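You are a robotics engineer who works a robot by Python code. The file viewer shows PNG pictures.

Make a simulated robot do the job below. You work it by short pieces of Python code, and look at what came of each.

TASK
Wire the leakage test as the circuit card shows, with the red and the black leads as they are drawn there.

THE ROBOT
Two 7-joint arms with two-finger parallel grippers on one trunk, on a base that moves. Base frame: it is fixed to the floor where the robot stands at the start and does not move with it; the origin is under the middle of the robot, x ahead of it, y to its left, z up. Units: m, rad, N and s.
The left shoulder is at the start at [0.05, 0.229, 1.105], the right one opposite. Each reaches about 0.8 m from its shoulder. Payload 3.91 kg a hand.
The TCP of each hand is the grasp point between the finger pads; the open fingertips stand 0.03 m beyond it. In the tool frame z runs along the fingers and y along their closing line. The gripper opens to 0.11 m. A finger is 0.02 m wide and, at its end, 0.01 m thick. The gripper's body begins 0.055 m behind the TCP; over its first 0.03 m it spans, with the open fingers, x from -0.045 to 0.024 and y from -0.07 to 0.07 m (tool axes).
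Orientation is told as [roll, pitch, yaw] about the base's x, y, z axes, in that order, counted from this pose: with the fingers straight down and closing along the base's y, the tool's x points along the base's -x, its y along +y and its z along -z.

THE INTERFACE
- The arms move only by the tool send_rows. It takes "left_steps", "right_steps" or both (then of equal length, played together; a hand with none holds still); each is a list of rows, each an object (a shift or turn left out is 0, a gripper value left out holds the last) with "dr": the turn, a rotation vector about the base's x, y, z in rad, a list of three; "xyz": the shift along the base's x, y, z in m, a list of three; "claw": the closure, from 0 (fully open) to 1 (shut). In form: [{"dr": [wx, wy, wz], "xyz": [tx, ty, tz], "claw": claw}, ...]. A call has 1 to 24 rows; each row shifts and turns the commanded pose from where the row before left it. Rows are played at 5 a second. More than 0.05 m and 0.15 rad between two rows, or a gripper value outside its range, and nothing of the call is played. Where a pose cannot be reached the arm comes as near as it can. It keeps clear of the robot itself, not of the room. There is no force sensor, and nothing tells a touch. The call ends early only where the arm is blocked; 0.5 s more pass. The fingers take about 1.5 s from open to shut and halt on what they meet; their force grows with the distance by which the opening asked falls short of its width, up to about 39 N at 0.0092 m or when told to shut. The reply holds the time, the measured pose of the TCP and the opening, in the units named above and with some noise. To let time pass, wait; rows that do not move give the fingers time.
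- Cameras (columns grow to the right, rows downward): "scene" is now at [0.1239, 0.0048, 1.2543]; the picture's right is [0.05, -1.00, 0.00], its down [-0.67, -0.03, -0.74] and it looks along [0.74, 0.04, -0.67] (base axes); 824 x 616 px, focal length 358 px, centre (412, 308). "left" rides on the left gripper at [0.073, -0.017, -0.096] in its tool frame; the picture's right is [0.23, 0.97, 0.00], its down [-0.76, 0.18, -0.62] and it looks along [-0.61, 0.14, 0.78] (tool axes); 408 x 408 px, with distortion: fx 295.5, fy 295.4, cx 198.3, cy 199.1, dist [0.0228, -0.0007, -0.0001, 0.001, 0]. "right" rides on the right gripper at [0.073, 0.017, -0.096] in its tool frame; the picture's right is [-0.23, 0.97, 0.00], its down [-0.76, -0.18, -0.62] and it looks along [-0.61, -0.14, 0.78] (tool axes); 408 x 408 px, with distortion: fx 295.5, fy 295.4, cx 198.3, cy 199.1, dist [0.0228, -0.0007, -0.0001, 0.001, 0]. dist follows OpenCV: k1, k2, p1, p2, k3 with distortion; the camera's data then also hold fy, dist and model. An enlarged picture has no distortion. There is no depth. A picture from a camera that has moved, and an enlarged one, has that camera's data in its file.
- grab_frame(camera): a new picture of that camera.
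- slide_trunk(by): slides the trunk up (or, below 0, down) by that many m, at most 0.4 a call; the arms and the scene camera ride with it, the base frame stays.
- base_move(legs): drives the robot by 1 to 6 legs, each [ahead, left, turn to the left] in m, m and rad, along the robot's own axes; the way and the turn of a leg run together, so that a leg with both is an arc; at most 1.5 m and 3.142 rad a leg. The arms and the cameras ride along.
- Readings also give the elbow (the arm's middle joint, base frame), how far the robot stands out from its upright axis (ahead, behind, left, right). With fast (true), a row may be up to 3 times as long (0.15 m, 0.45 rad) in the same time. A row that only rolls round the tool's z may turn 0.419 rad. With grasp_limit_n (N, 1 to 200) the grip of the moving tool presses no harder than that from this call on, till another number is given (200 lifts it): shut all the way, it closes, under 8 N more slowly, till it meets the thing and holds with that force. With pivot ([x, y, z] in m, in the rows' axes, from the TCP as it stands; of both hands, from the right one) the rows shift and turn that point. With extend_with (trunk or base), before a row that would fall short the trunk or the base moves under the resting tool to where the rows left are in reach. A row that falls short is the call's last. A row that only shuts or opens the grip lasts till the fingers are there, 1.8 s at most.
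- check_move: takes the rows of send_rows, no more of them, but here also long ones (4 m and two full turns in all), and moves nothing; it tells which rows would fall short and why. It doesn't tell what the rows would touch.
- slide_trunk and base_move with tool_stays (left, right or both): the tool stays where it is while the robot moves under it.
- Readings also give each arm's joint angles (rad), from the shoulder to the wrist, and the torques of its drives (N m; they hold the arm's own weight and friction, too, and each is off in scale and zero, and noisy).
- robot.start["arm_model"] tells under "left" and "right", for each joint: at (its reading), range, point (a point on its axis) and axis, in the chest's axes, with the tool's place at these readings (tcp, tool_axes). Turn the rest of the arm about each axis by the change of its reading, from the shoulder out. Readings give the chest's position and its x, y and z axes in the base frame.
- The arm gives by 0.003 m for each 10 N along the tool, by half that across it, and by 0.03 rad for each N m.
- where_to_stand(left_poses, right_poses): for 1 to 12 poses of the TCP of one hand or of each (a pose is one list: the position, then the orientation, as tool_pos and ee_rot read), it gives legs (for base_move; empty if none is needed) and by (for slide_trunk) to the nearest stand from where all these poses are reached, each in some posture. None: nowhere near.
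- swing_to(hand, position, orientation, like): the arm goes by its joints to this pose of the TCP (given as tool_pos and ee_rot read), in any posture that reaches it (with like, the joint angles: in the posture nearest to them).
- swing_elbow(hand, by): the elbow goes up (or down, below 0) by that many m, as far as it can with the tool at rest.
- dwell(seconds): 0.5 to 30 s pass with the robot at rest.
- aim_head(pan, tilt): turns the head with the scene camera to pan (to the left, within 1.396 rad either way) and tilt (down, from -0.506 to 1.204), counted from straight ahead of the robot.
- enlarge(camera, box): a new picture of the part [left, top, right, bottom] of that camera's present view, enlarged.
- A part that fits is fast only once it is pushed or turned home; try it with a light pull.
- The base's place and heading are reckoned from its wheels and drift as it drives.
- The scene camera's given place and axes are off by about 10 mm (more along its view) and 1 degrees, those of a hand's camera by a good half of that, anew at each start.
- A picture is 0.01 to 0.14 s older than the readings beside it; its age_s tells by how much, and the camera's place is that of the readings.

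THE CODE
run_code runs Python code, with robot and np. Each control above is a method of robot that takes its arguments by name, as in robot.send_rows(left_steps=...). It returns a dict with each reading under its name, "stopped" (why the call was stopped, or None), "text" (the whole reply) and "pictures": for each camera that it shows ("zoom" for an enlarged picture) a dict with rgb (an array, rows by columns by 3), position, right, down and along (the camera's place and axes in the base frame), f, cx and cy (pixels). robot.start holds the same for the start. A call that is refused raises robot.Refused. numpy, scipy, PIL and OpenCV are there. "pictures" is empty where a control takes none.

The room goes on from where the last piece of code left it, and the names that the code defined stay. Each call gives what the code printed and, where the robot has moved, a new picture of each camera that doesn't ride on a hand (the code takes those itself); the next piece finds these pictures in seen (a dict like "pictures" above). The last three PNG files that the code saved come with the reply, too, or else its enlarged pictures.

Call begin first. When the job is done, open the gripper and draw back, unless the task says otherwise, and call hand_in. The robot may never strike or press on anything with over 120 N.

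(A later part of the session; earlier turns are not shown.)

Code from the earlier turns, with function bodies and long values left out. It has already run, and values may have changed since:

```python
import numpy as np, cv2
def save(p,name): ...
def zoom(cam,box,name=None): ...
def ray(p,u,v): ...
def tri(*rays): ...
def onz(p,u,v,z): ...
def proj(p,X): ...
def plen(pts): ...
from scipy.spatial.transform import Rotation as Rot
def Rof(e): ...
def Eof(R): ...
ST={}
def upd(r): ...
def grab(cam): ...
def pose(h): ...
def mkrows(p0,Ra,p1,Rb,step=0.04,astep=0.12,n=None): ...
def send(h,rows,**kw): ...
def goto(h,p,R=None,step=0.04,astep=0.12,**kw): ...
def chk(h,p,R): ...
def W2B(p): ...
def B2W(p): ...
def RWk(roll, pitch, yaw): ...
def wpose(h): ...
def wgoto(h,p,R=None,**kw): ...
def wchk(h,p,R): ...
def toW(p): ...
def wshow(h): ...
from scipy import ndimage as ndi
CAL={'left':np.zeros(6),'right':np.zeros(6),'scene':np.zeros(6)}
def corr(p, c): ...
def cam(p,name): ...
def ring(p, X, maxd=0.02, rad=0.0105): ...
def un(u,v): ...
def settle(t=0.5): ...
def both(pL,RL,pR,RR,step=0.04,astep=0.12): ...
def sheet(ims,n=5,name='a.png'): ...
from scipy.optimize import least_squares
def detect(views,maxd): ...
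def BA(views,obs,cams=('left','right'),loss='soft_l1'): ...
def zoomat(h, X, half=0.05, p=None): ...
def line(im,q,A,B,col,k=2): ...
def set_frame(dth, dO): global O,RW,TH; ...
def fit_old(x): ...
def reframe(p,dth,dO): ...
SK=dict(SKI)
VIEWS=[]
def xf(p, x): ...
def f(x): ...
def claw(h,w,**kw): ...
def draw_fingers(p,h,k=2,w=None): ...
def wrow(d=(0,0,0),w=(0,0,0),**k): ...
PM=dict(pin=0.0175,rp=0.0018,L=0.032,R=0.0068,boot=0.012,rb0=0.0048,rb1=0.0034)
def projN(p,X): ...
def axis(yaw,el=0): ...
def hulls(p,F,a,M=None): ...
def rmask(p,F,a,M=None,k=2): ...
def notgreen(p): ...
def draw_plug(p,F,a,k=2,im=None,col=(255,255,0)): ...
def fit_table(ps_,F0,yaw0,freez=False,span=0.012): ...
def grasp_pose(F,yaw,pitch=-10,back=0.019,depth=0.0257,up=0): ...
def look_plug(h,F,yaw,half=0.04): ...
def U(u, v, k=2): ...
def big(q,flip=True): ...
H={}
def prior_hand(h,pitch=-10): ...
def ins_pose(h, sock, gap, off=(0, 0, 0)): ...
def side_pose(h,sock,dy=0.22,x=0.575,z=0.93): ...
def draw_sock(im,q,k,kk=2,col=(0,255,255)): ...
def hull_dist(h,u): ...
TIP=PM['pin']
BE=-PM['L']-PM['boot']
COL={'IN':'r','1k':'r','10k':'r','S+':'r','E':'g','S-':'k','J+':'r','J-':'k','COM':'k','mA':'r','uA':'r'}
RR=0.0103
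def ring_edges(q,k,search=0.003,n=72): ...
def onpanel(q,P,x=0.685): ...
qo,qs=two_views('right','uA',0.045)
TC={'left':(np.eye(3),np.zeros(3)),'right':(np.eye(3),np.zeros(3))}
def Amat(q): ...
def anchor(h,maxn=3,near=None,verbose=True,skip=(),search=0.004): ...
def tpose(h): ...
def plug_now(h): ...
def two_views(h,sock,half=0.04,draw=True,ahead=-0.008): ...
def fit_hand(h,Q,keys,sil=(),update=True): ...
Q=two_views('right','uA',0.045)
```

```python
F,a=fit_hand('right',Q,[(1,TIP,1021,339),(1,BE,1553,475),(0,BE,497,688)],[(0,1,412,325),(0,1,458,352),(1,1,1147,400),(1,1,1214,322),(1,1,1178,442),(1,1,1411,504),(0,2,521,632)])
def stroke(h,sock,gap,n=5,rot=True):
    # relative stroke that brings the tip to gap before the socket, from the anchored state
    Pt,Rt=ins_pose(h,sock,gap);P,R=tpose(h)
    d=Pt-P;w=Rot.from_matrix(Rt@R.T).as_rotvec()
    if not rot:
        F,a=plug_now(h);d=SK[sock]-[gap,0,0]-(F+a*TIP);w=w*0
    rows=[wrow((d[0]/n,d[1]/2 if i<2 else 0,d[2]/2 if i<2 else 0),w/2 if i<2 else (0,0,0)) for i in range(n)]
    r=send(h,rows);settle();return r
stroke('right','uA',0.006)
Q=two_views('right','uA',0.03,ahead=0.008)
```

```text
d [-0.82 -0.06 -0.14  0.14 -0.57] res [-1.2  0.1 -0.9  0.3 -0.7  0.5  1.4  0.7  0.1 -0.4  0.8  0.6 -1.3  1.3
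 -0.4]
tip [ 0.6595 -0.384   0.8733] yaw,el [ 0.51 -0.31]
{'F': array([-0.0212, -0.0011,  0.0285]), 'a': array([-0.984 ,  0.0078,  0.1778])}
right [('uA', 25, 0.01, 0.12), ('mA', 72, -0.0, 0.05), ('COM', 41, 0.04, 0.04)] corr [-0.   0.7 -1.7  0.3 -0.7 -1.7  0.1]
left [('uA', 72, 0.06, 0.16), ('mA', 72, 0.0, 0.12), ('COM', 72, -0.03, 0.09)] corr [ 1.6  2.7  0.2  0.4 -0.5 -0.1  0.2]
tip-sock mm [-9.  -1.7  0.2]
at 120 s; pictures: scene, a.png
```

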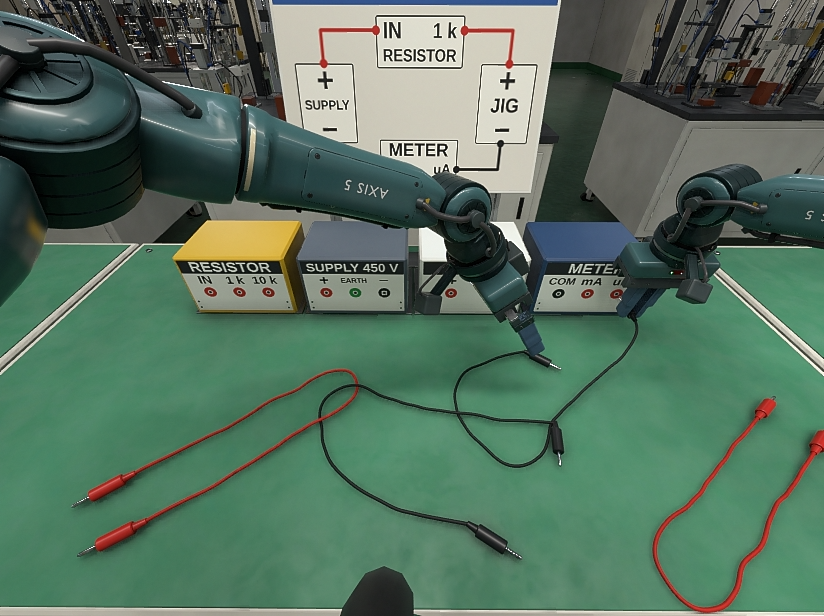

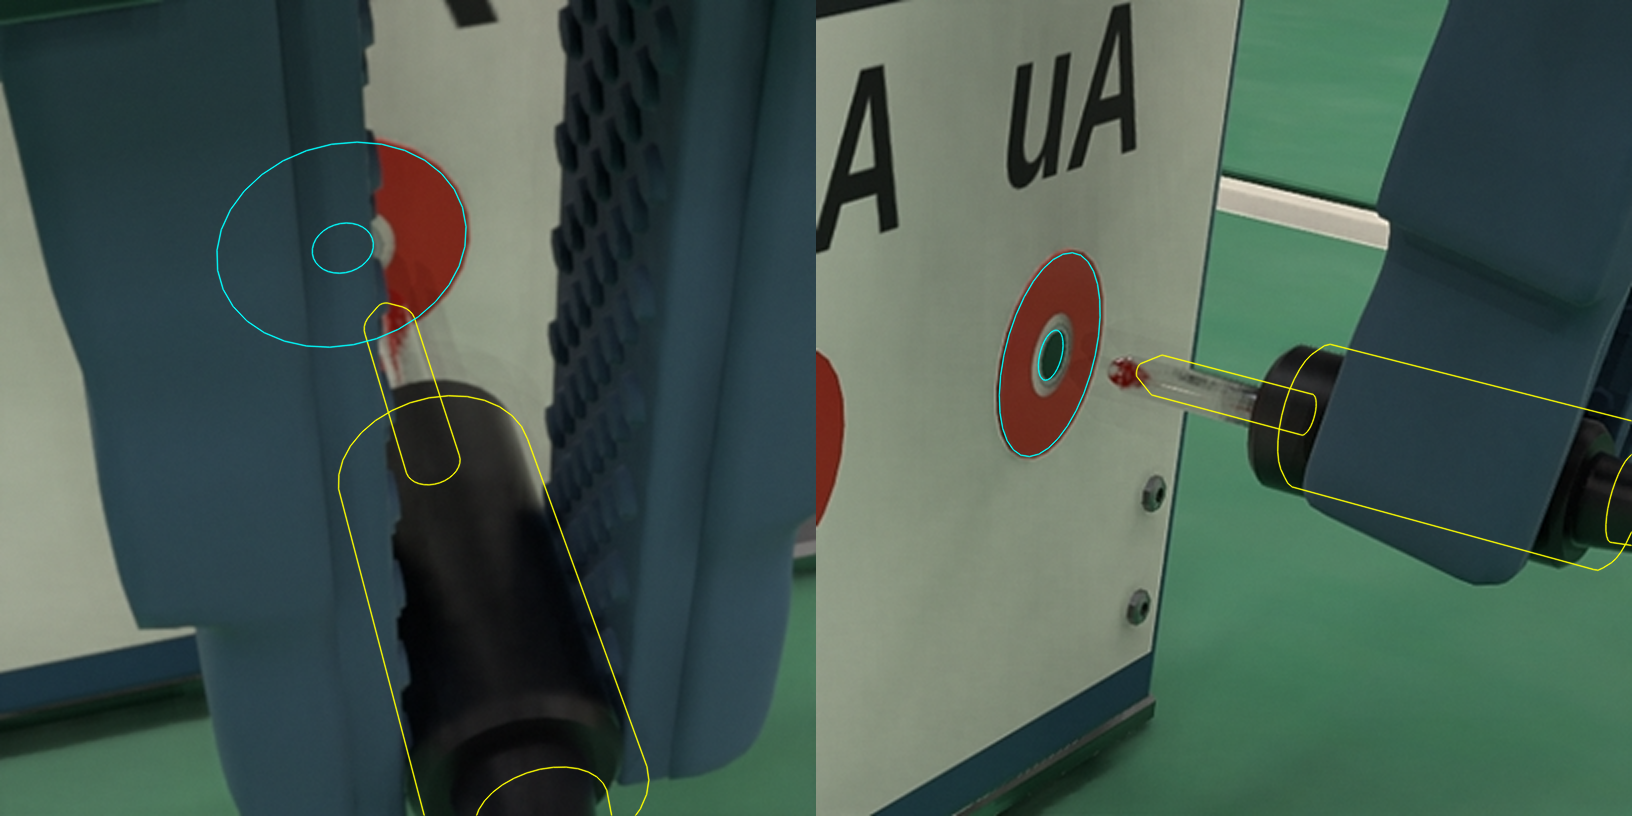

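```python
p=grab('right');P,R=pose('right');print(R.T@(p['position']-P),R.T@Amat(p))
settle();p=grab('right');P,R=pose('right');print(R.T@(p['position']-P),R.T@Amat(p));wshow('right')
p=grab('left');P,R=pose('left');print(R.T@(p['position']-P),R.T@Amat(p))
```

```text
[ 0.0706  0.0161 -0.0933] [[-0.2266 -0.7616 -0.6072]
 [ 0.974  -0.1774 -0.1409]
 [-0.0003 -0.6233  0.7819]]
[ 0.0706  0.016  -0.0934] [[-0.2266 -0.7615 -0.6072]
 [ 0.974  -0.1775 -0.141 ]
 [-0.0003 -0.6235  0.7819]]
right [ 0.6337 -0.3861  0.8998] [  0.29 -10.43  -0.76] 0.0124
[ 0.0705 -0.0156 -0.0958] [[ 0.2267 -0.7617 -0.6069]
 [ 0.974   0.1775  0.141 ]
 [ 0.0003 -0.6232  0.7821]]
at 120 s; pictures: scene
```

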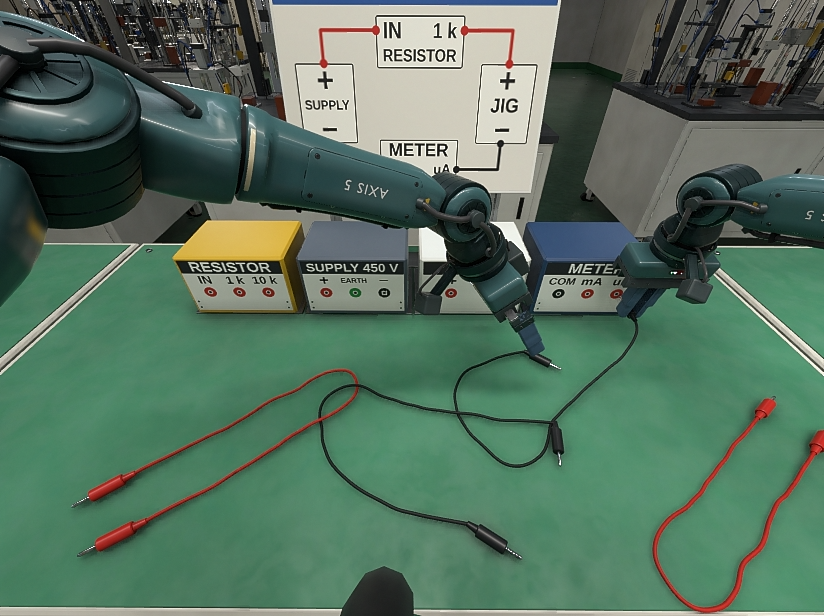

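```python
for h,p,(P,R) in VIEWS: print(h,R.T@(p['position']-P),Rot.from_matrix(R.T@Amat(p)).as_rotvec())
for k in range(3):
    p=grab('right');z=zoom('right',[150,150,250,250]);print(p['position'],z['position'],p['along'],z['along'])
print(ST['right_tool_pos'],ST['chest position'],ST['chest axes'],ST['robot x, y, heading'])
```

```text
left [ 0.0716 -0.0164 -0.0951] [-0.5658 -0.4502  1.2888]
right [ 0.0711  0.0172 -0.0948] [-0.4802 -0.6016  1.7243]
left [ 0.0726 -0.0172 -0.0947] [-0.5689 -0.4517  1.2857]
right [ 0.0715  0.0183 -0.0944] [-0.4796 -0.6009  1.7248]
left [ 0.0723 -0.0155 -0.0943] [-0.5677 -0.4506  1.2883]
right [ 0.0716  0.0167 -0.0942] [-0.4814 -0.6021  1.7221]
left [ 0.0714 -0.0162 -0.0952] [-0.5698 -0.4473  1.2885]
right [ 0.0722  0.0164 -0.0942] [-0.4751 -0.601   1.7216]
[ 0.7559 -0.2058  0.979 ] [ 0.7559 -0.2058  0.979 ] [ 0.7503  0.0417 -0.6598] [ 0.7503  0.0417 -0.6598]
[ 0.7559 -0.2058  0.979 ] [ 0.7559 -0.2058  0.979 ] [ 0.7503  0.0417 -0.6598] [ 0.7503  0.0417 -0.6598]
[ 0.7559 -0.2058  0.979 ] [ 0.7559 -0.2058  0.979 ] [ 0.7503  0.0417 -0.6598] [ 0.7503  0.0417 -0.6598]
[0.8435, -0.2004, 0.8999] [0.2065, 0.0076, 1.1083] [[0.9689, 0.2474, 0.0], [-0.2474, 0.9689, 0.0], [0.0, 0.0, 1.0]] [0.206, 0.0088, 0.246]
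at 120 s; pictures: 257_zoom.png, 259_zoom.png, 261_zoom.png
```

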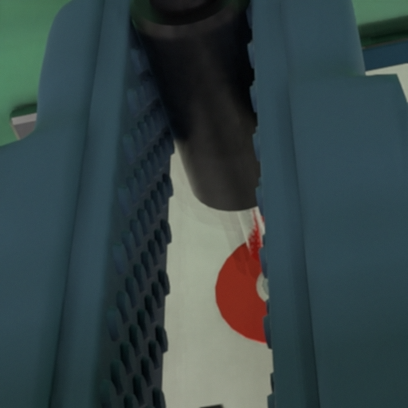

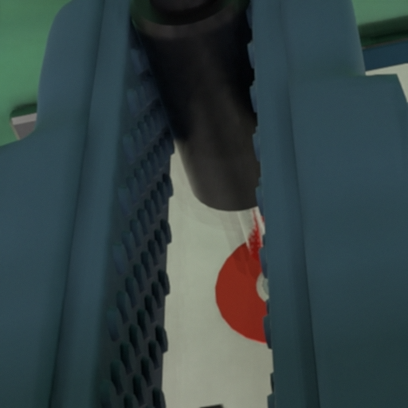

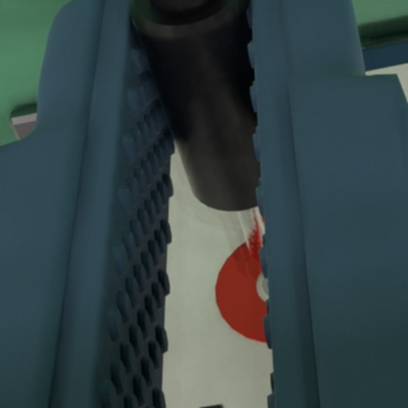

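```python
def orth(A): u,_,vt=np.linalg.svd(A);return u@vt
MNT={'right':(np.array([0.072,0.017,-0.095]),orth(np.array([[-0.2266,-0.7616,-0.6072],[0.974,-0.1774,-0.1409],[0,-0.6233,0.7819]]))),
     'left':(np.array([0.072,-0.017,-0.095]),orth(np.array([[0.2266,-0.7616,-0.6072],[0.974,0.1774,0.1409],[0,-0.6233,0.7819]])))}
def tool_from(p,h):  # p raw picture in work frame
    R=orth(Amat(p))@MNT[h][1].T;return p['position']-R@MNT[h][0],R
LASTP={}
def grab(c):
    r=robot.grab_frame(camera=c);p=r['pictures'][c];LASTP[c]=p;return p
def tpose(h):
    P,R=tool_from(toW(LASTP[h]),h);Rc,t=TC[h];return Rc@P+t,Rc@R
grab('right')
F,a=fit_hand('right',Q,[(1,TIP,1108,369)],[(0,1,440,380),(0,1,497,400),(0,1,527,465),(0,1,612,705),(1,1,1248,440),(1,1,1340,352),(1,1,1298,492),(1,1,1560,566),(1,1,1585,420),(1,0,1230,421)])
print((F+a*TIP-SK['uA'])*1000)
```

```text
d [ 1.03  1.64  0.97 -0.08  0.26] res [-2.1  0.6  1.7  0.3 -0.4 -0.3 -0.4 -0.6  1.9  1.7  2.1  0.3  1.1  0.2]
tip [ 0.6787 -0.3861  0.8759] yaw,el [-0.26  0.49]
{'F': array([-0.0223,  0.0006,  0.0277]), 'a': array([-0.985 ,  0.0064,  0.1726])}
[-6.2955 -1.1241 -0.0607]
at 120 s; pictures: a.png
```

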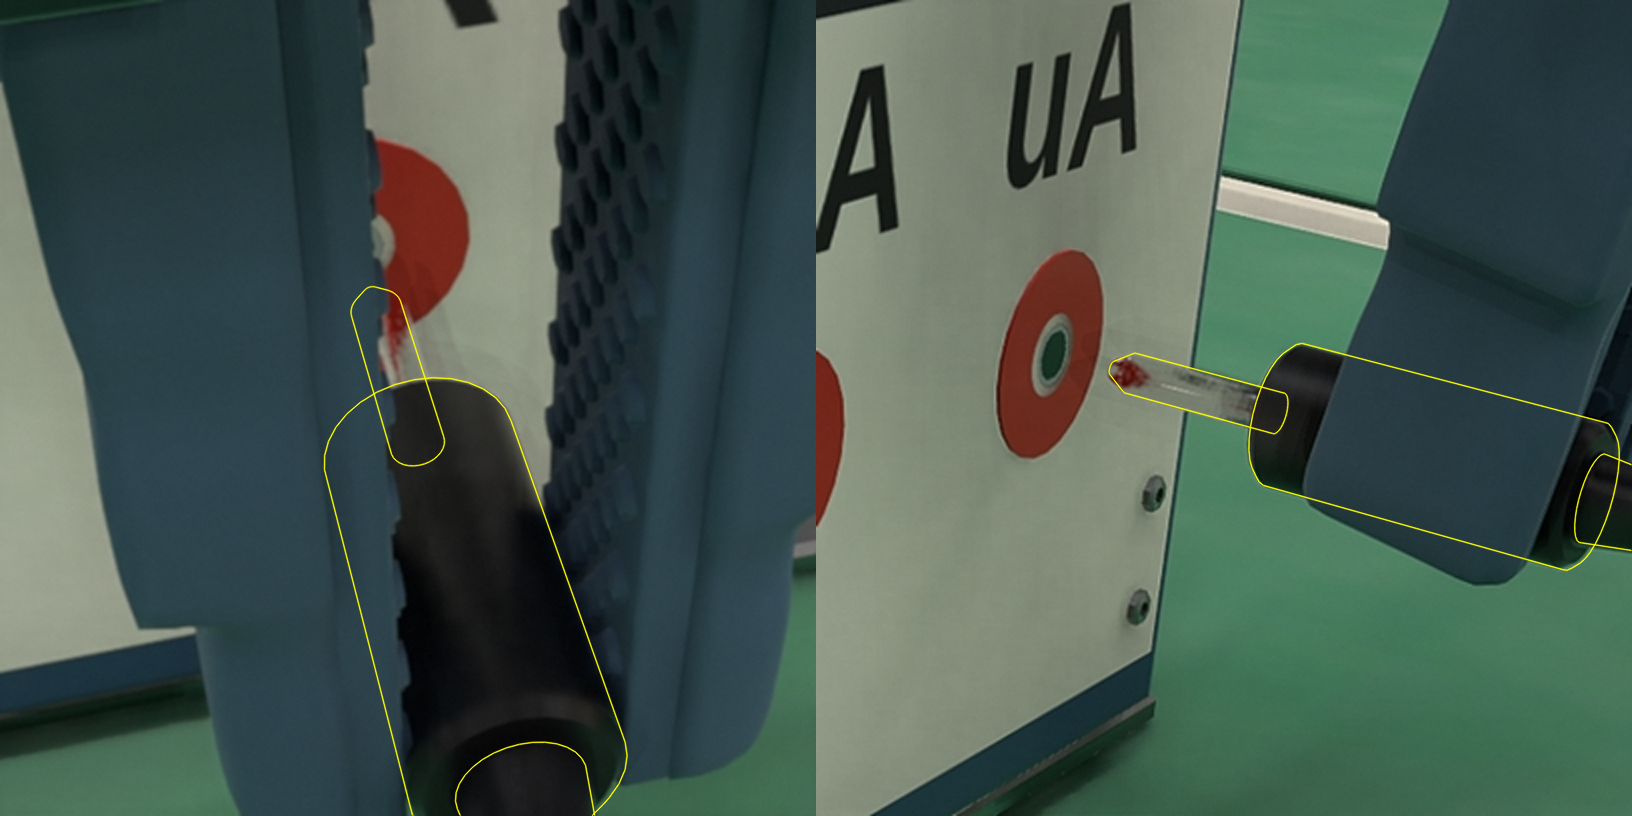

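```python
stroke('right','uA',0.002,n=3,rot=False)
Q=two_views('right','uA',0.03,ahead=0.008);print(ST['right_joint torques'])
```

```text
right [('uA', 32, 0.03, 0.12), ('mA', 72, -0.01, 0.05), ('COM', 43, 0.03, 0.04)] corr [-0.1 -0.2 -1.5 -0.5 -0.7  0.2  0.1]
left [('uA', 68, 0.06, 0.16), ('mA', 72, 0.01, 0.12), ('COM', 72, -0.03, 0.09)] corr [ 1.6  2.5  0.3  0.4 -0.5 -0.1  0.2]
tip-sock mm [-2.7  0.7 -0.2]
[13.36, -2.09, 4.33, -1.25, -0.15, -0.3, -0.15]
at 123 s; pictures: scene, a.png
```

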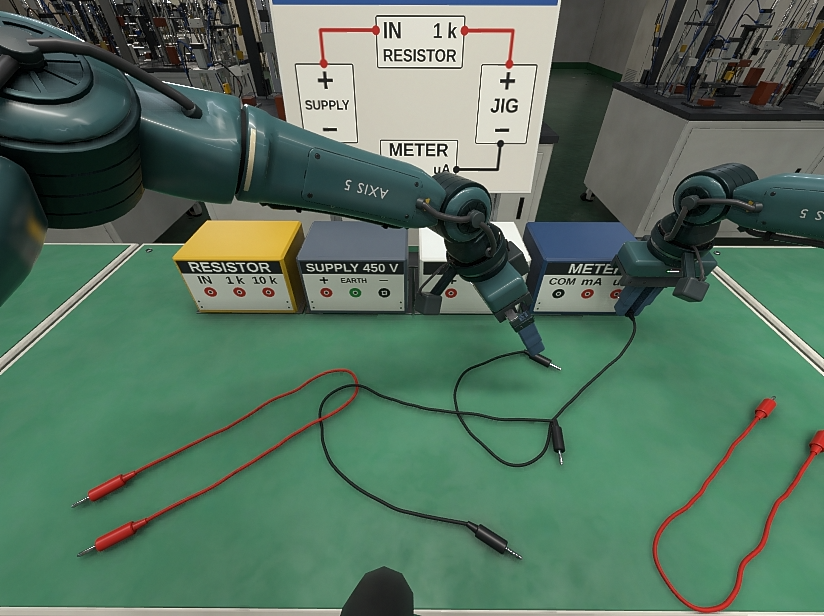

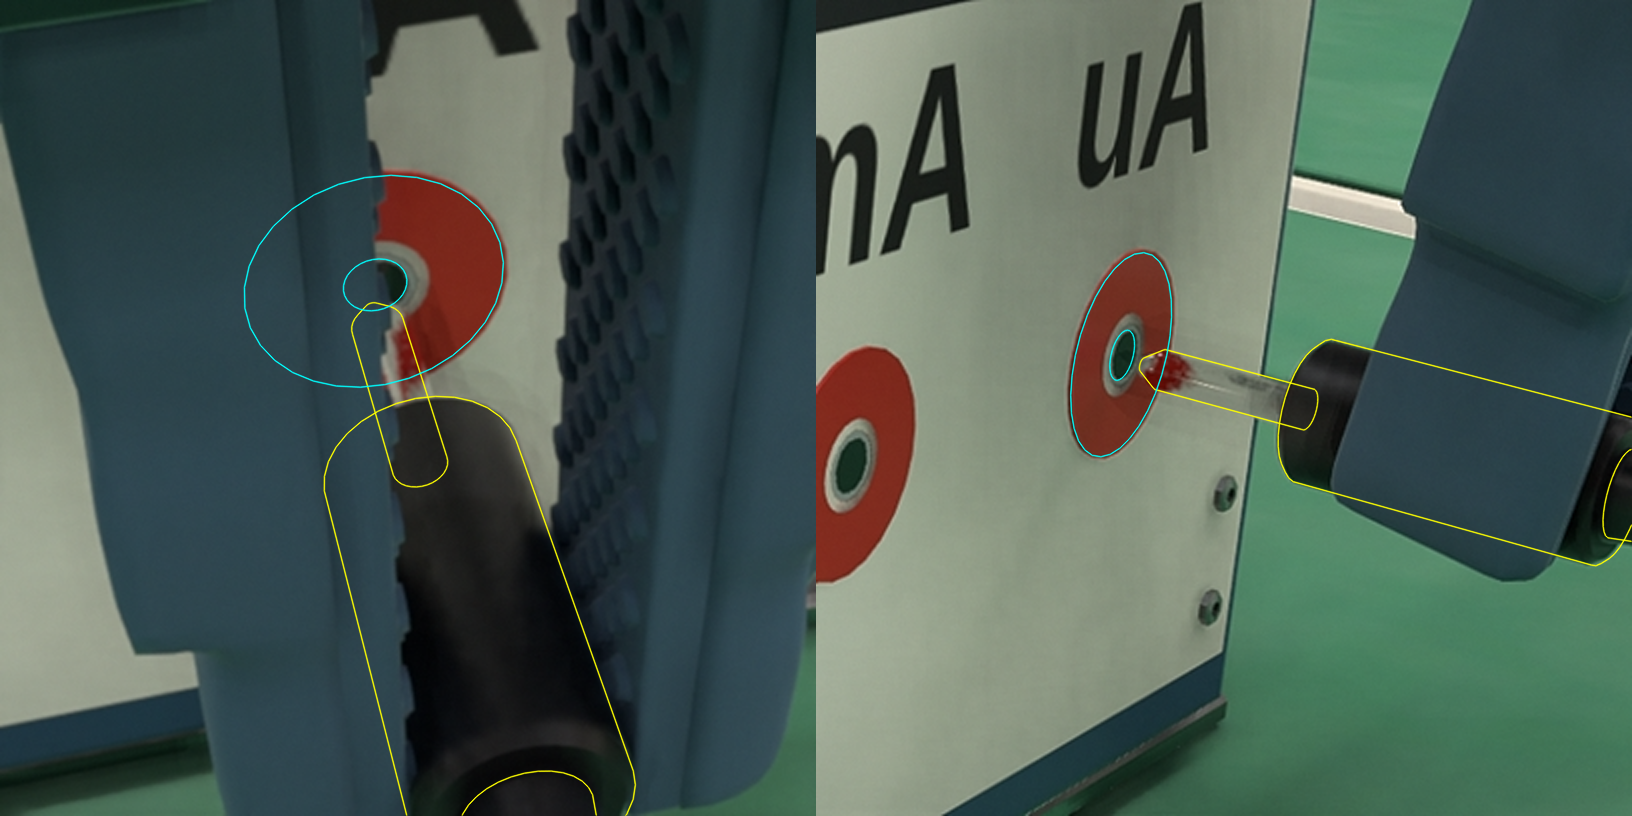

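```python
send('right',[wrow((0.002,-0.0003,0.0001))]+[wrow((0.00175,0,0))]*4);settle()
Q=two_views('right','uA',0.03,ahead=0.008);print(ST['right_joint torques'])
```

```text
right [('uA', 27, -0.0, 0.07), ('mA', 72, 0.01, 0.05), ('COM', 39, 0.02, 0.06)] corr [-0.5  0.6 -2.   0.7 -0.  -0.3  0.1]
left [('uA', 72, 0.05, 0.16), ('mA', 72, 0.01, 0.12), ('COM', 72, -0.03, 0.09)] corr [ 1.5  2.4  0.2  0.4 -0.5 -0.1  0.2]
tip-sock mm [5.6 0.5 0.3]
[14.13, -2.74, 4.74, -1.98, -0.42, -0.96, -0.16]
at 124 s; pictures: scene, a.png
```

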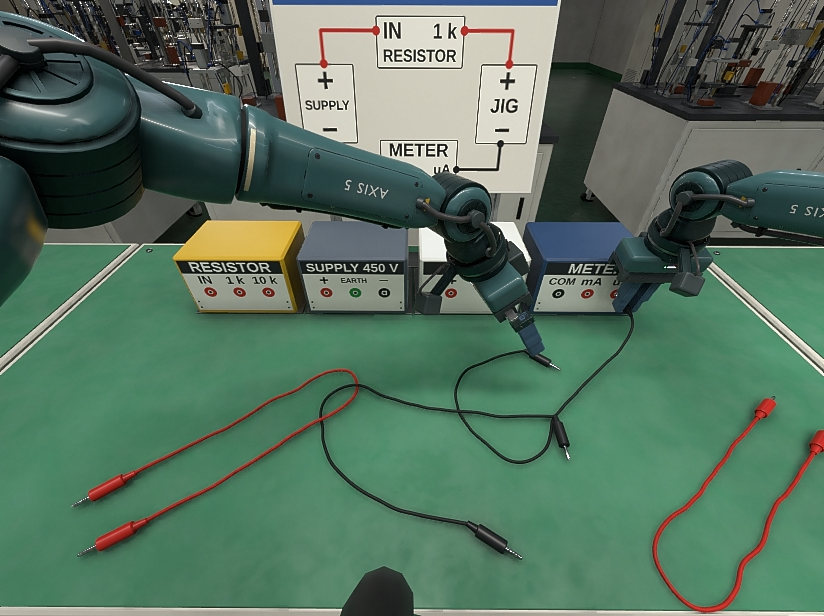

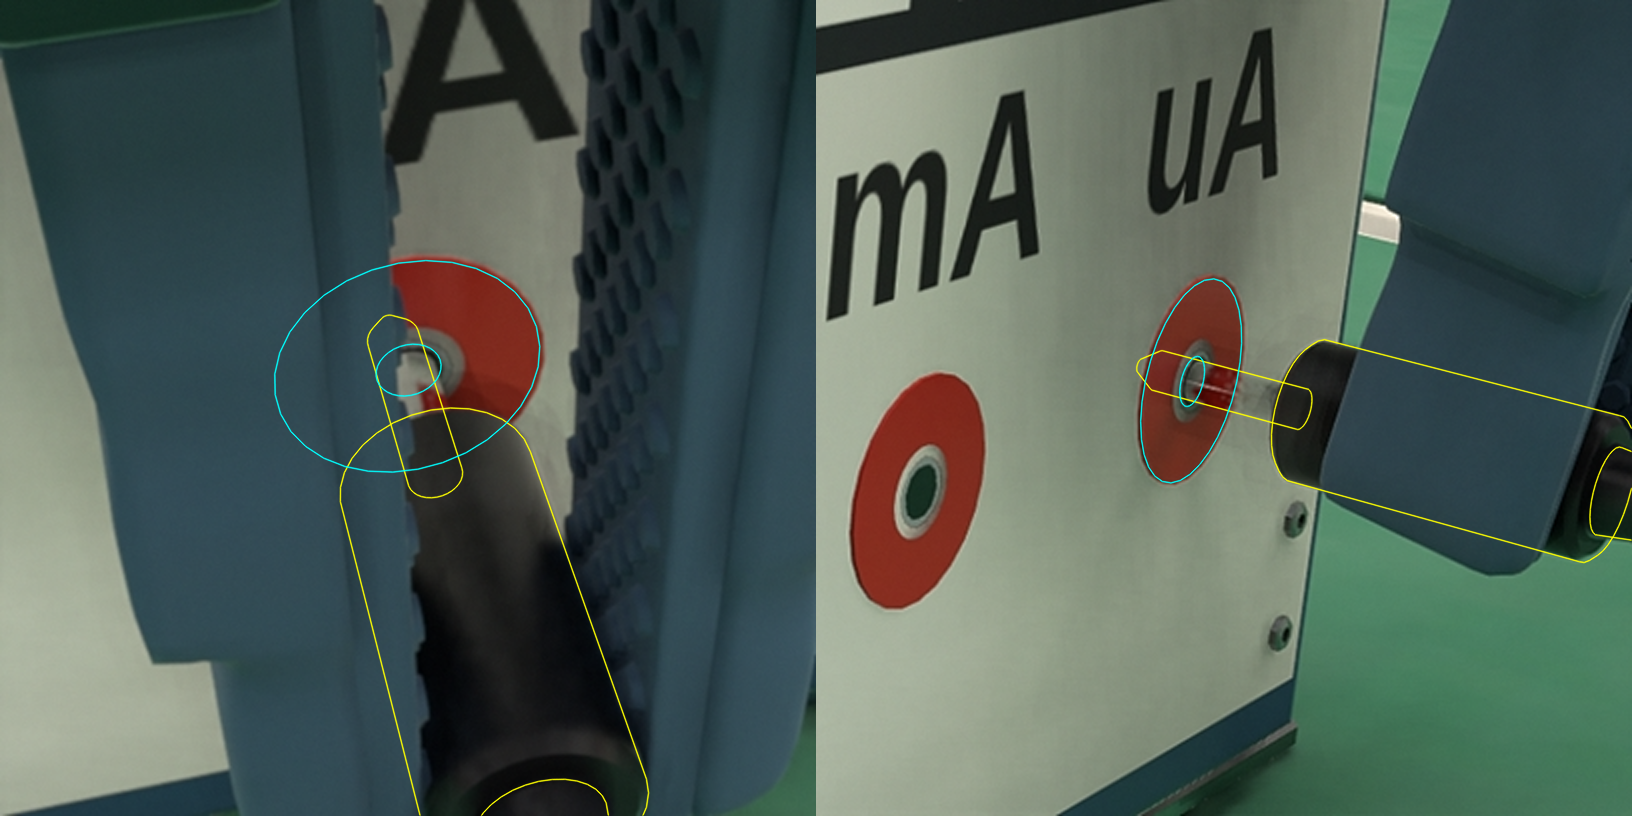

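```python
for d in(0.005,0.004,0.002,0.002):
    send('right',[wrow((d/2,0,0))]*2);print(wpose('right')[0],ST['right_joint torques'])
settle()
Q=two_views('right','uA',0.03,ahead=0.0,draw=False);print(ST['right_joint torques'])
```

```text
[ 0.6501 -0.3845  0.899 ] [13.77, -2.83, 4.56, -1.68, -0.44, -0.95, -0.12]
[ 0.6533 -0.3837  0.9002] [14.25, -3.44, 5.17, -3.08, -0.71, -1.72, -0.17]
[ 0.6545 -0.3843  0.9004] [14.95, -3.04, 5.32, -4.07, -1.17, -2.41, -0.1]
[ 0.6575 -0.3842  0.8997] [14.97, -3.11, 5.16, -3.69, -1.01, -1.97, -0.11]
right [('mA', 72, 0.02, 0.06), ('COM', 33, 0.01, 0.08)] corr [-0.2  0.3 -1.3  0.3 -0.5 -0.3  0.1]
left [('mA', 72, 0.05, 0.11), ('COM', 72, 0.0, 0.09), ('J-', 56, -0.02, 0.06)] corr [ 4.2  3.6  1.3  1.4 -0.2  0.6  0.2]
tip-sock mm [16.3  0.4  0.2]
[15.25, -2.72, 4.92, -3.44, -1.04, -1.92, -0.08]
at 128 s; pictures: scene, a.png
```

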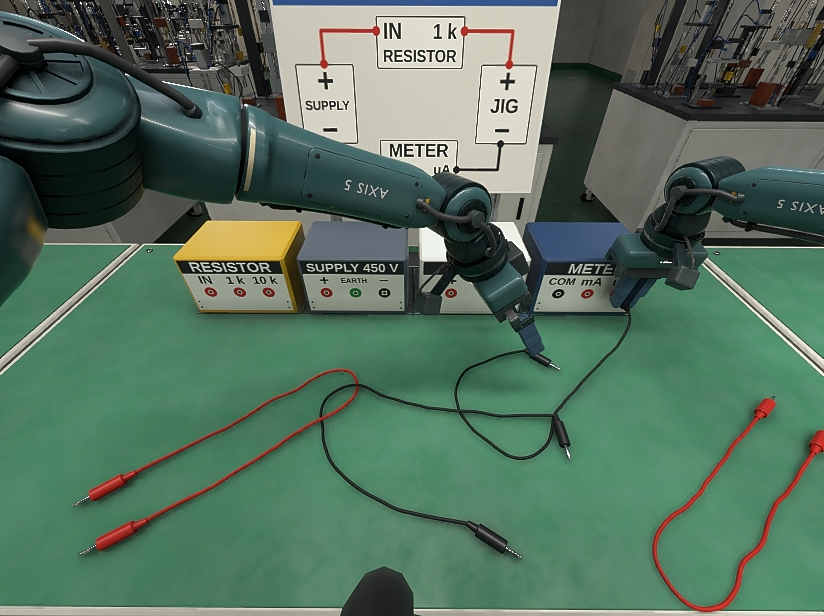

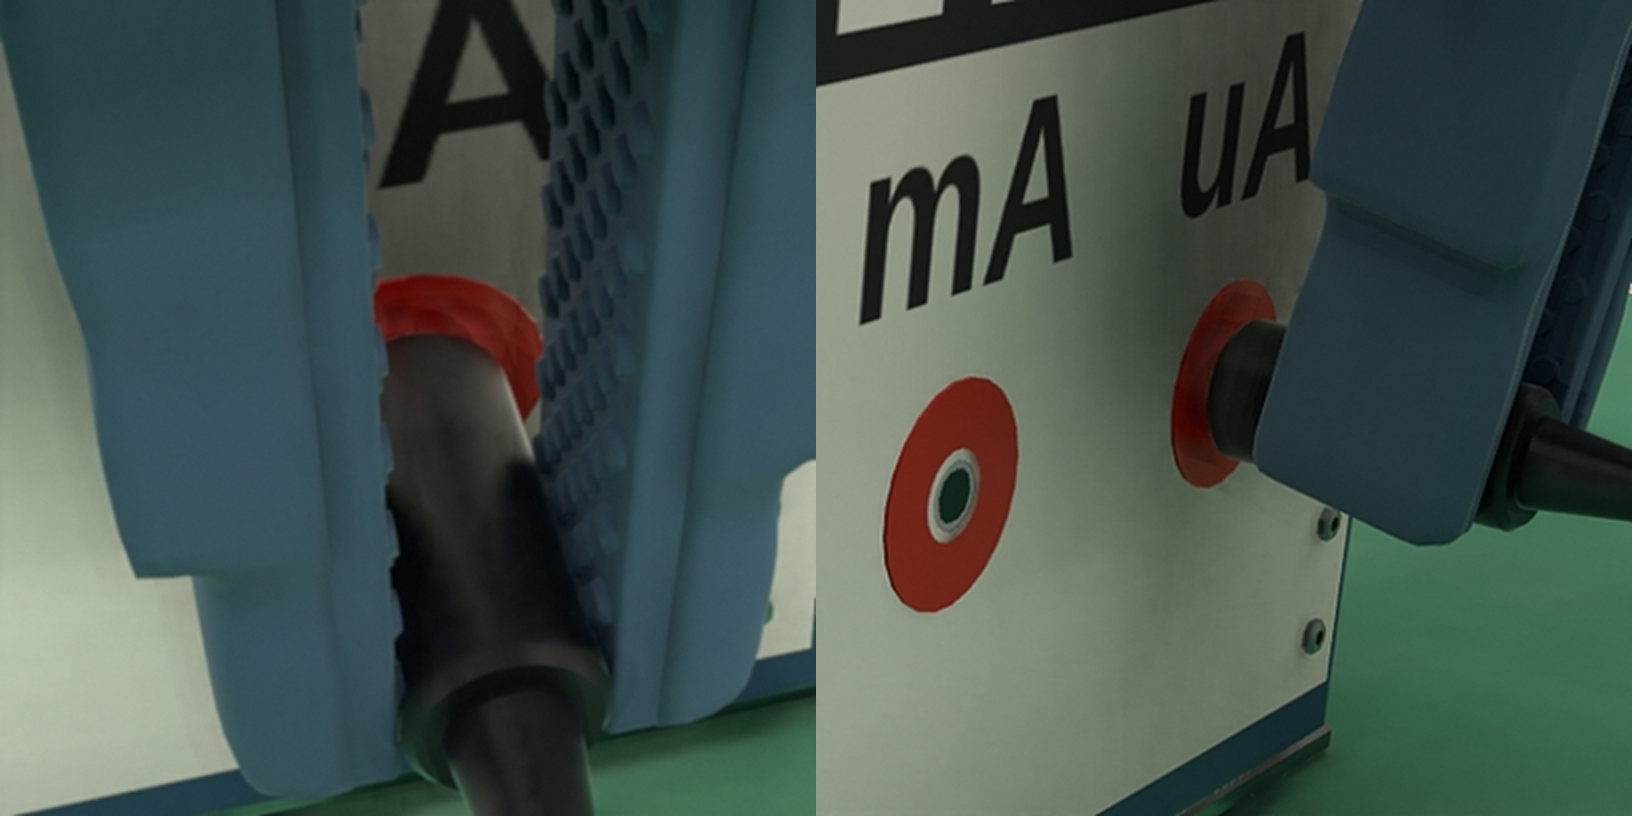

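```python
def depth(h,sock):
    anchor(h,near=sock,verbose=False,skip=(sock,));F,a=plug_now(h);return ((F+a*TIP-SK[sock])*1000).round(1)
for d in(0.0015,0.0015,0.0015):
    send('right',[wrow((d,0,0))]);settle();print(wpose('right')[0],ST['right_joint torques'],depth('right','uA'))
Q=two_views('right','uA',0.03,ahead=0.0,draw=True);print(ST['right_joint torques'])
```

```text
[ 0.659  -0.3846  0.9   ] [15.62, -2.94, 5.25, -3.31, -0.96, -2.28, -0.09] [17.7  0.3  0.2]
[ 0.659  -0.3846  0.9001] [15.85, -3.36, 5.52, -3.62, -1.07, -2.61, -0.11] [17.7  0.3  0.2]
[ 0.6592 -0.3848  0.9002] [16.42, -3.38, 6.15, -5.22, -1.65, -3.42, -0.1] [17.9  0.4  0. ]
right [('mA', 72, 0.0, 0.07), ('COM', 33, 0.04, 0.07)] corr [-0.4  0.3 -0.8 -0.2 -0.  -0.9  0.1]
left [('mA', 72, 0.05, 0.12), ('COM', 72, 0.01, 0.09), ('J-', 58, -0.04, 0.07)] corr [ 4.3  1.   2.2 -0.4  0.6  1.1  0.2]
tip-sock mm [17.9  0.4  0. ]
[16.42, -3.38, 6.15, -5.22, -1.65, -3.42, -0.1]
at 131 s; pictures: scene, a.png
```

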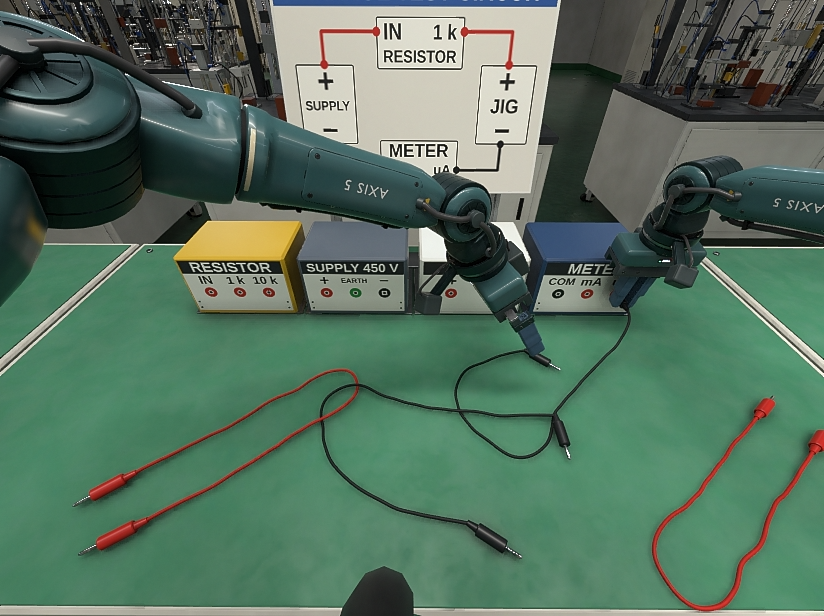

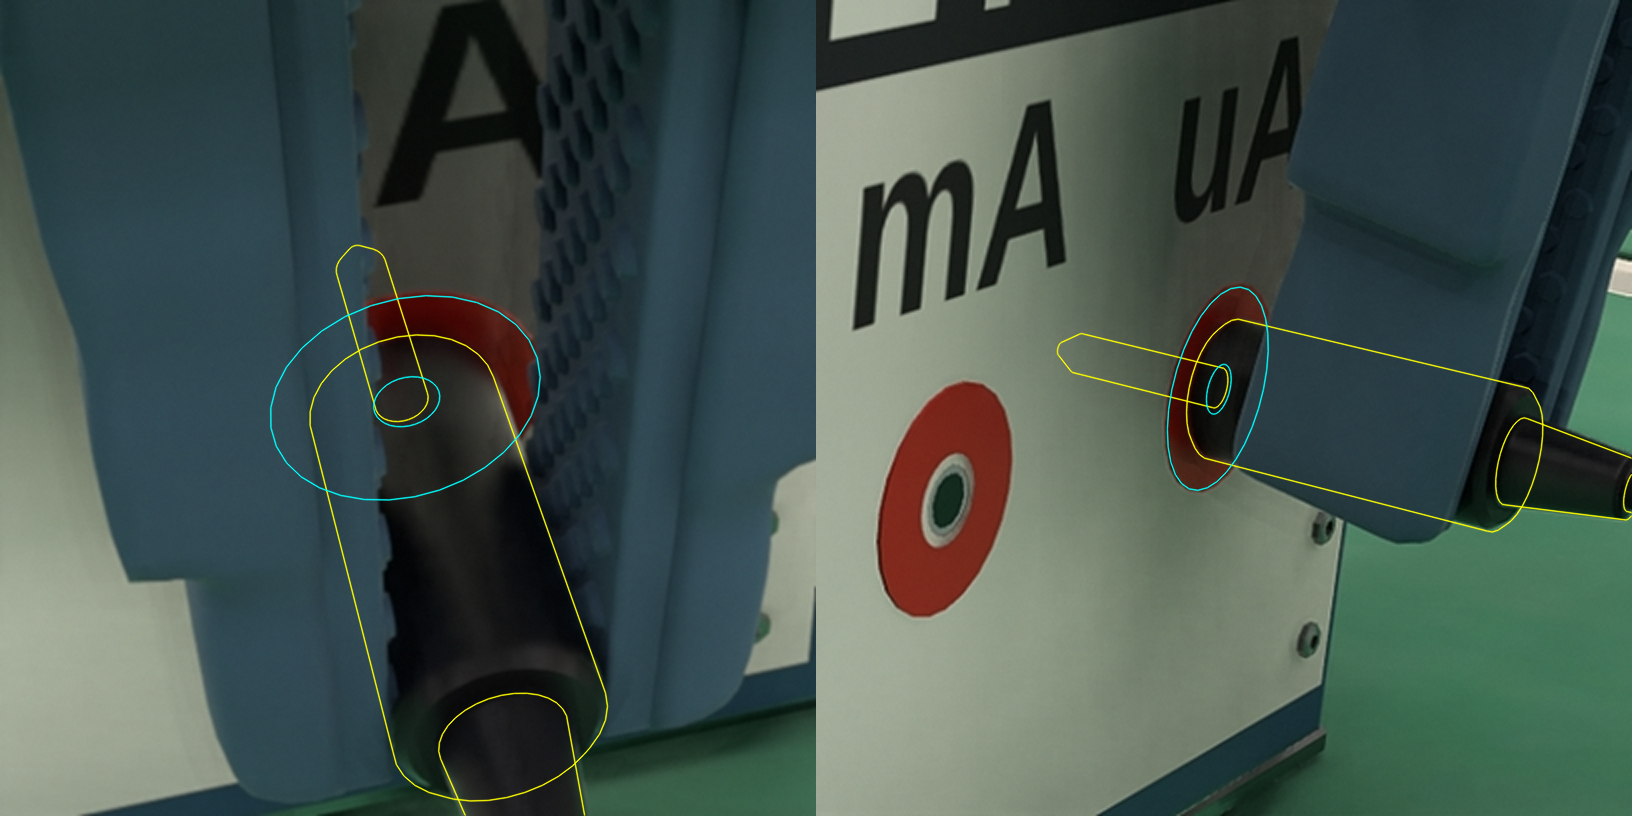

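```python
for d in(-0.002,-0.002,-0.0015,-0.001,-0.001):
    send('right',[wrow((d,0,0))]);settle();T=ST['right_joint torques'];print(wpose('right')[0],T,depth('right','uA'))
    if T[5]>0.25: break
```

```text
[ 0.6591 -0.3846  0.9001] [15.98, -3.46, 5.62, -3.64, -1.09, -2.68, -0.09] [17.9  0.4  0.1]
[ 0.6589 -0.3848  0.8999] [15.19, -2.28, 4.86, -3.25, -0.96, -1.69, -0.1] [17.6  0.2  0.4]
[ 0.6589 -0.3847  0.8998] [14.72, -2.67, 4.74, -2.06, -0.44, -1.27, -0.1] [17.8  0.3  0.1]
[ 0.6588 -0.3847  0.8997] [14.29, -2.67, 4.53, -1.66, -0.22, -0.88, -0.14] [17.4  0.2  0.5]
[ 0.6587 -0.3846  0.8996] [13.89, -2.1, 4.27, -1.26, -0.08, -0.41, -0.14] [17.6  0.3  0.4]
at 135 s; pictures: scene, 348_zoom.png, 352_zoom.png, 353_zoom.png
```

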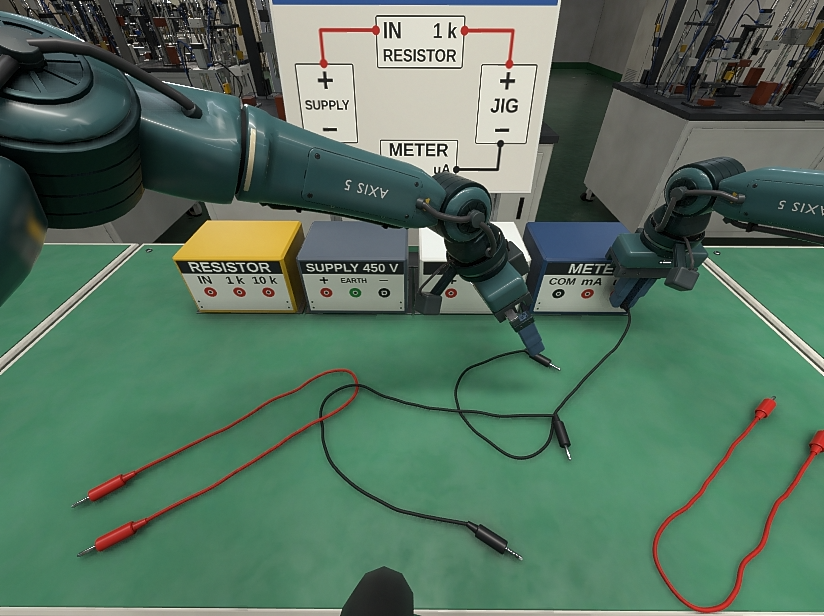

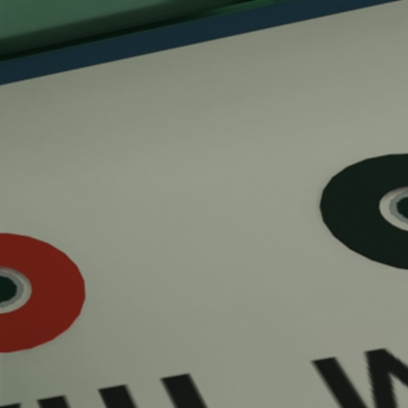

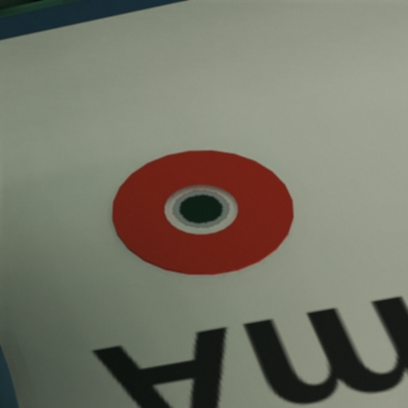

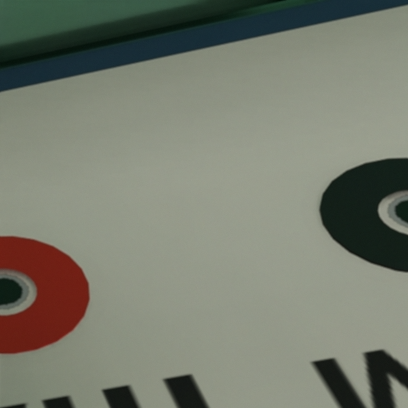

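```python
send('right',[wrow((-0.002,0,0))]);settle();print(wpose('right')[0],ST['right_joint torques'],depth('right','uA'))
send('right',[wrow((0.003,0,0))]);settle();print(wpose('right')[0],ST['right_joint torques'],depth('right','uA'))
claw('right',0.035);settle();wshow('right')
send('right',[wrow((-0.004,0,0.01))]*2+[wrow((-0.012,0,0.015))]*3);settle();wshow('right')
def seat_view(sock,cams=('right','left'),half=0.04):
    ims=[]
    for c in cams:
        C,p=anchor(c,near=sock);q=corr(zoomat(c,SK[sock]-[0.015,0,0],half,p),C)
        ims.append(draw_plug(q,SK[sock],np.array([1.,0,0]))[::-1,::-1])
    sheet(ims,len(ims))
seat_view('uA')
```

```text
[ 0.6585 -0.3845  0.8991] [13.15, -1.44, 3.34, -0.81, 0.1, 0.66, -0.09] [17.6  0.2  0.4]
[ 0.6586 -0.3844  0.8993] [14.32, -2.26, 4.4, -1.62, -0.3, -0.8, -0.12] [17.9  0.4  0.1]
right [ 0.6593 -0.3846  0.8996] [  0.23 -10.37  -0.59] 0.0353
right [ 0.6142 -0.3857  0.9636] [  0.23 -10.26  -0.65] 0.0353
right [('uA', 47, -0.05, 0.04), ('mA', 50, 0.06, 0.05), ('COM', 72, 0.01, 0.07)] corr [-0.6  0.6 -1.8  0.6 -0.3  0.7  0.1]
left [('uA', 48, -0.03, 0.12), ('mA', 72, 0.05, 0.12), ('COM', 72, -0.0, 0.1)] corr [ 0.8  1.6  1.   0.8  0.6 -0.3  0.2]
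at 140 s; pictures: scene, a.png
```

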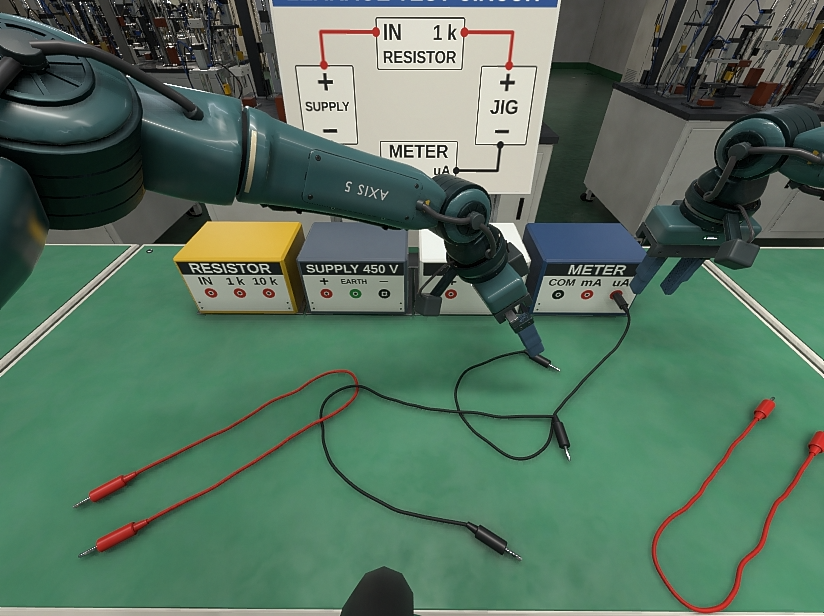

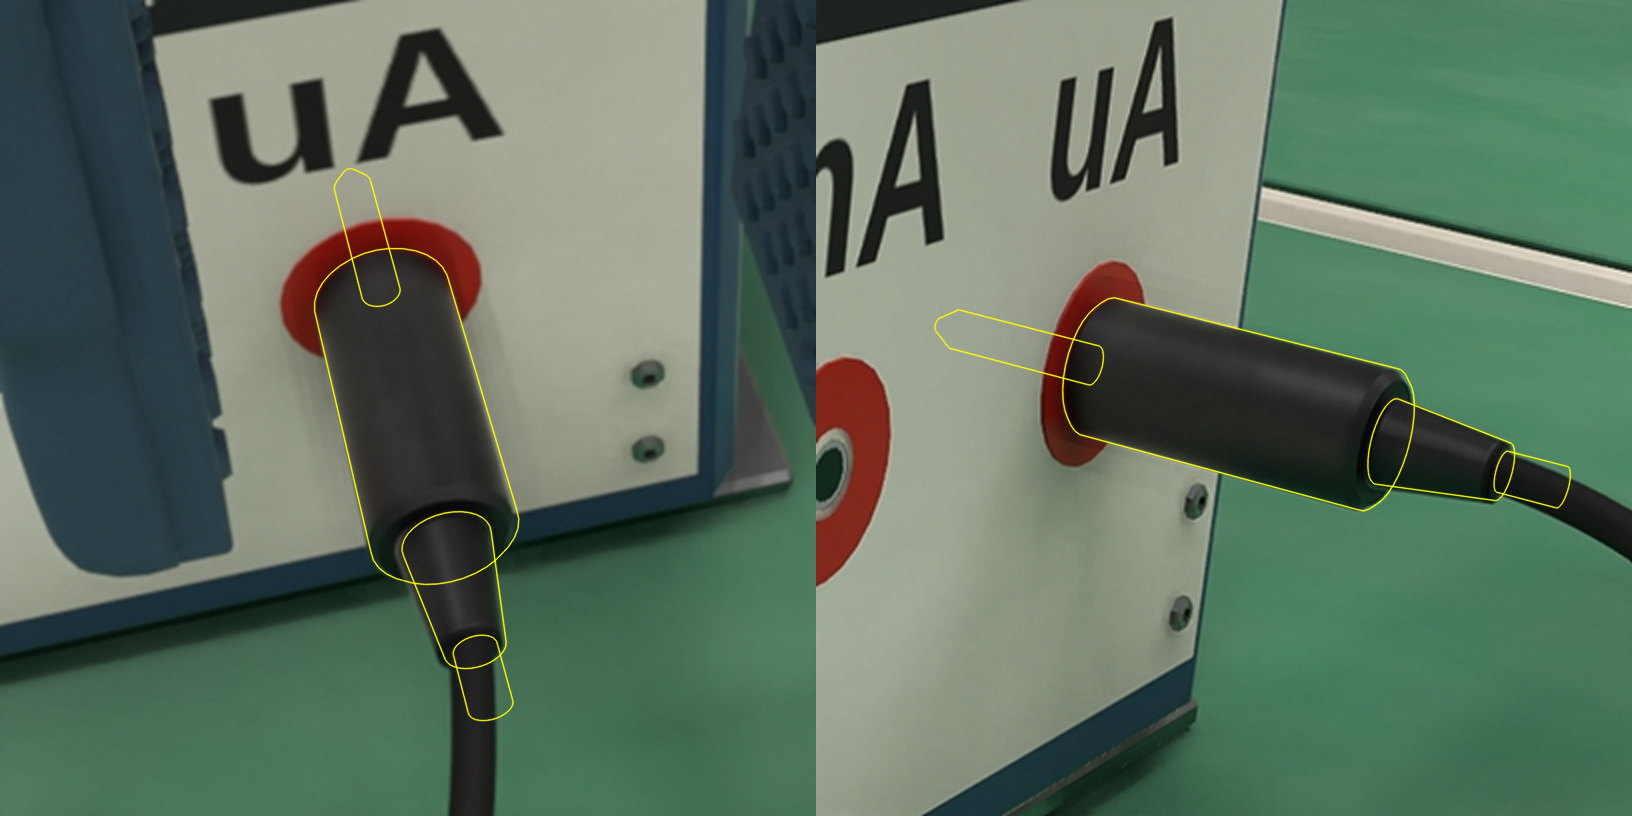

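```python
wgoto('left',[0.52,0.12,0.96],RWk(0,-25,287));wgoto('right',[0.52,-0.36,1.0],RWk(0,-10,-30));settle()
p=grab('scene');ps=toW(p)
# calibrate scene camera on rings
SPX={'IN':(210,292),'1k':(240,292),'10k':(269,292),'S+':(326,292),'E':(355,292),'S-':(384,292),'J+':(451,293),'J-':(491,293),'COM':(559,293),'mA':(587,294)}
s=least_squares(lambda x:np.concatenate([proj(corr(ps,x),SK[k])-v for k,v in SPX.items()]+[x[:3]/0.02,x[3:]/0.01]),np.zeros(6),x_scale=0.01);print(s.x,s.fun.round(1))
CAL['scene']=s.x
z=zoom('scene',[420,320,620,480],'a.png');zs=cam(z,'scene')
```

```text
[ 0.0211 -0.0024 -0.0071  0.0074 -0.0088  0.0037] [ 0.4 -0.3 -0.6 -0.2 -0.6 -0.1  0.4  0.2  0.4  0.3  0.3  0.5 -0.  -0.2
  0.5 -0.  -0.8  0.3  0.1 -0.6  1.1 -0.1 -0.4  0.7 -0.9  0.4]
at 144 s; pictures: scene, a.png
```

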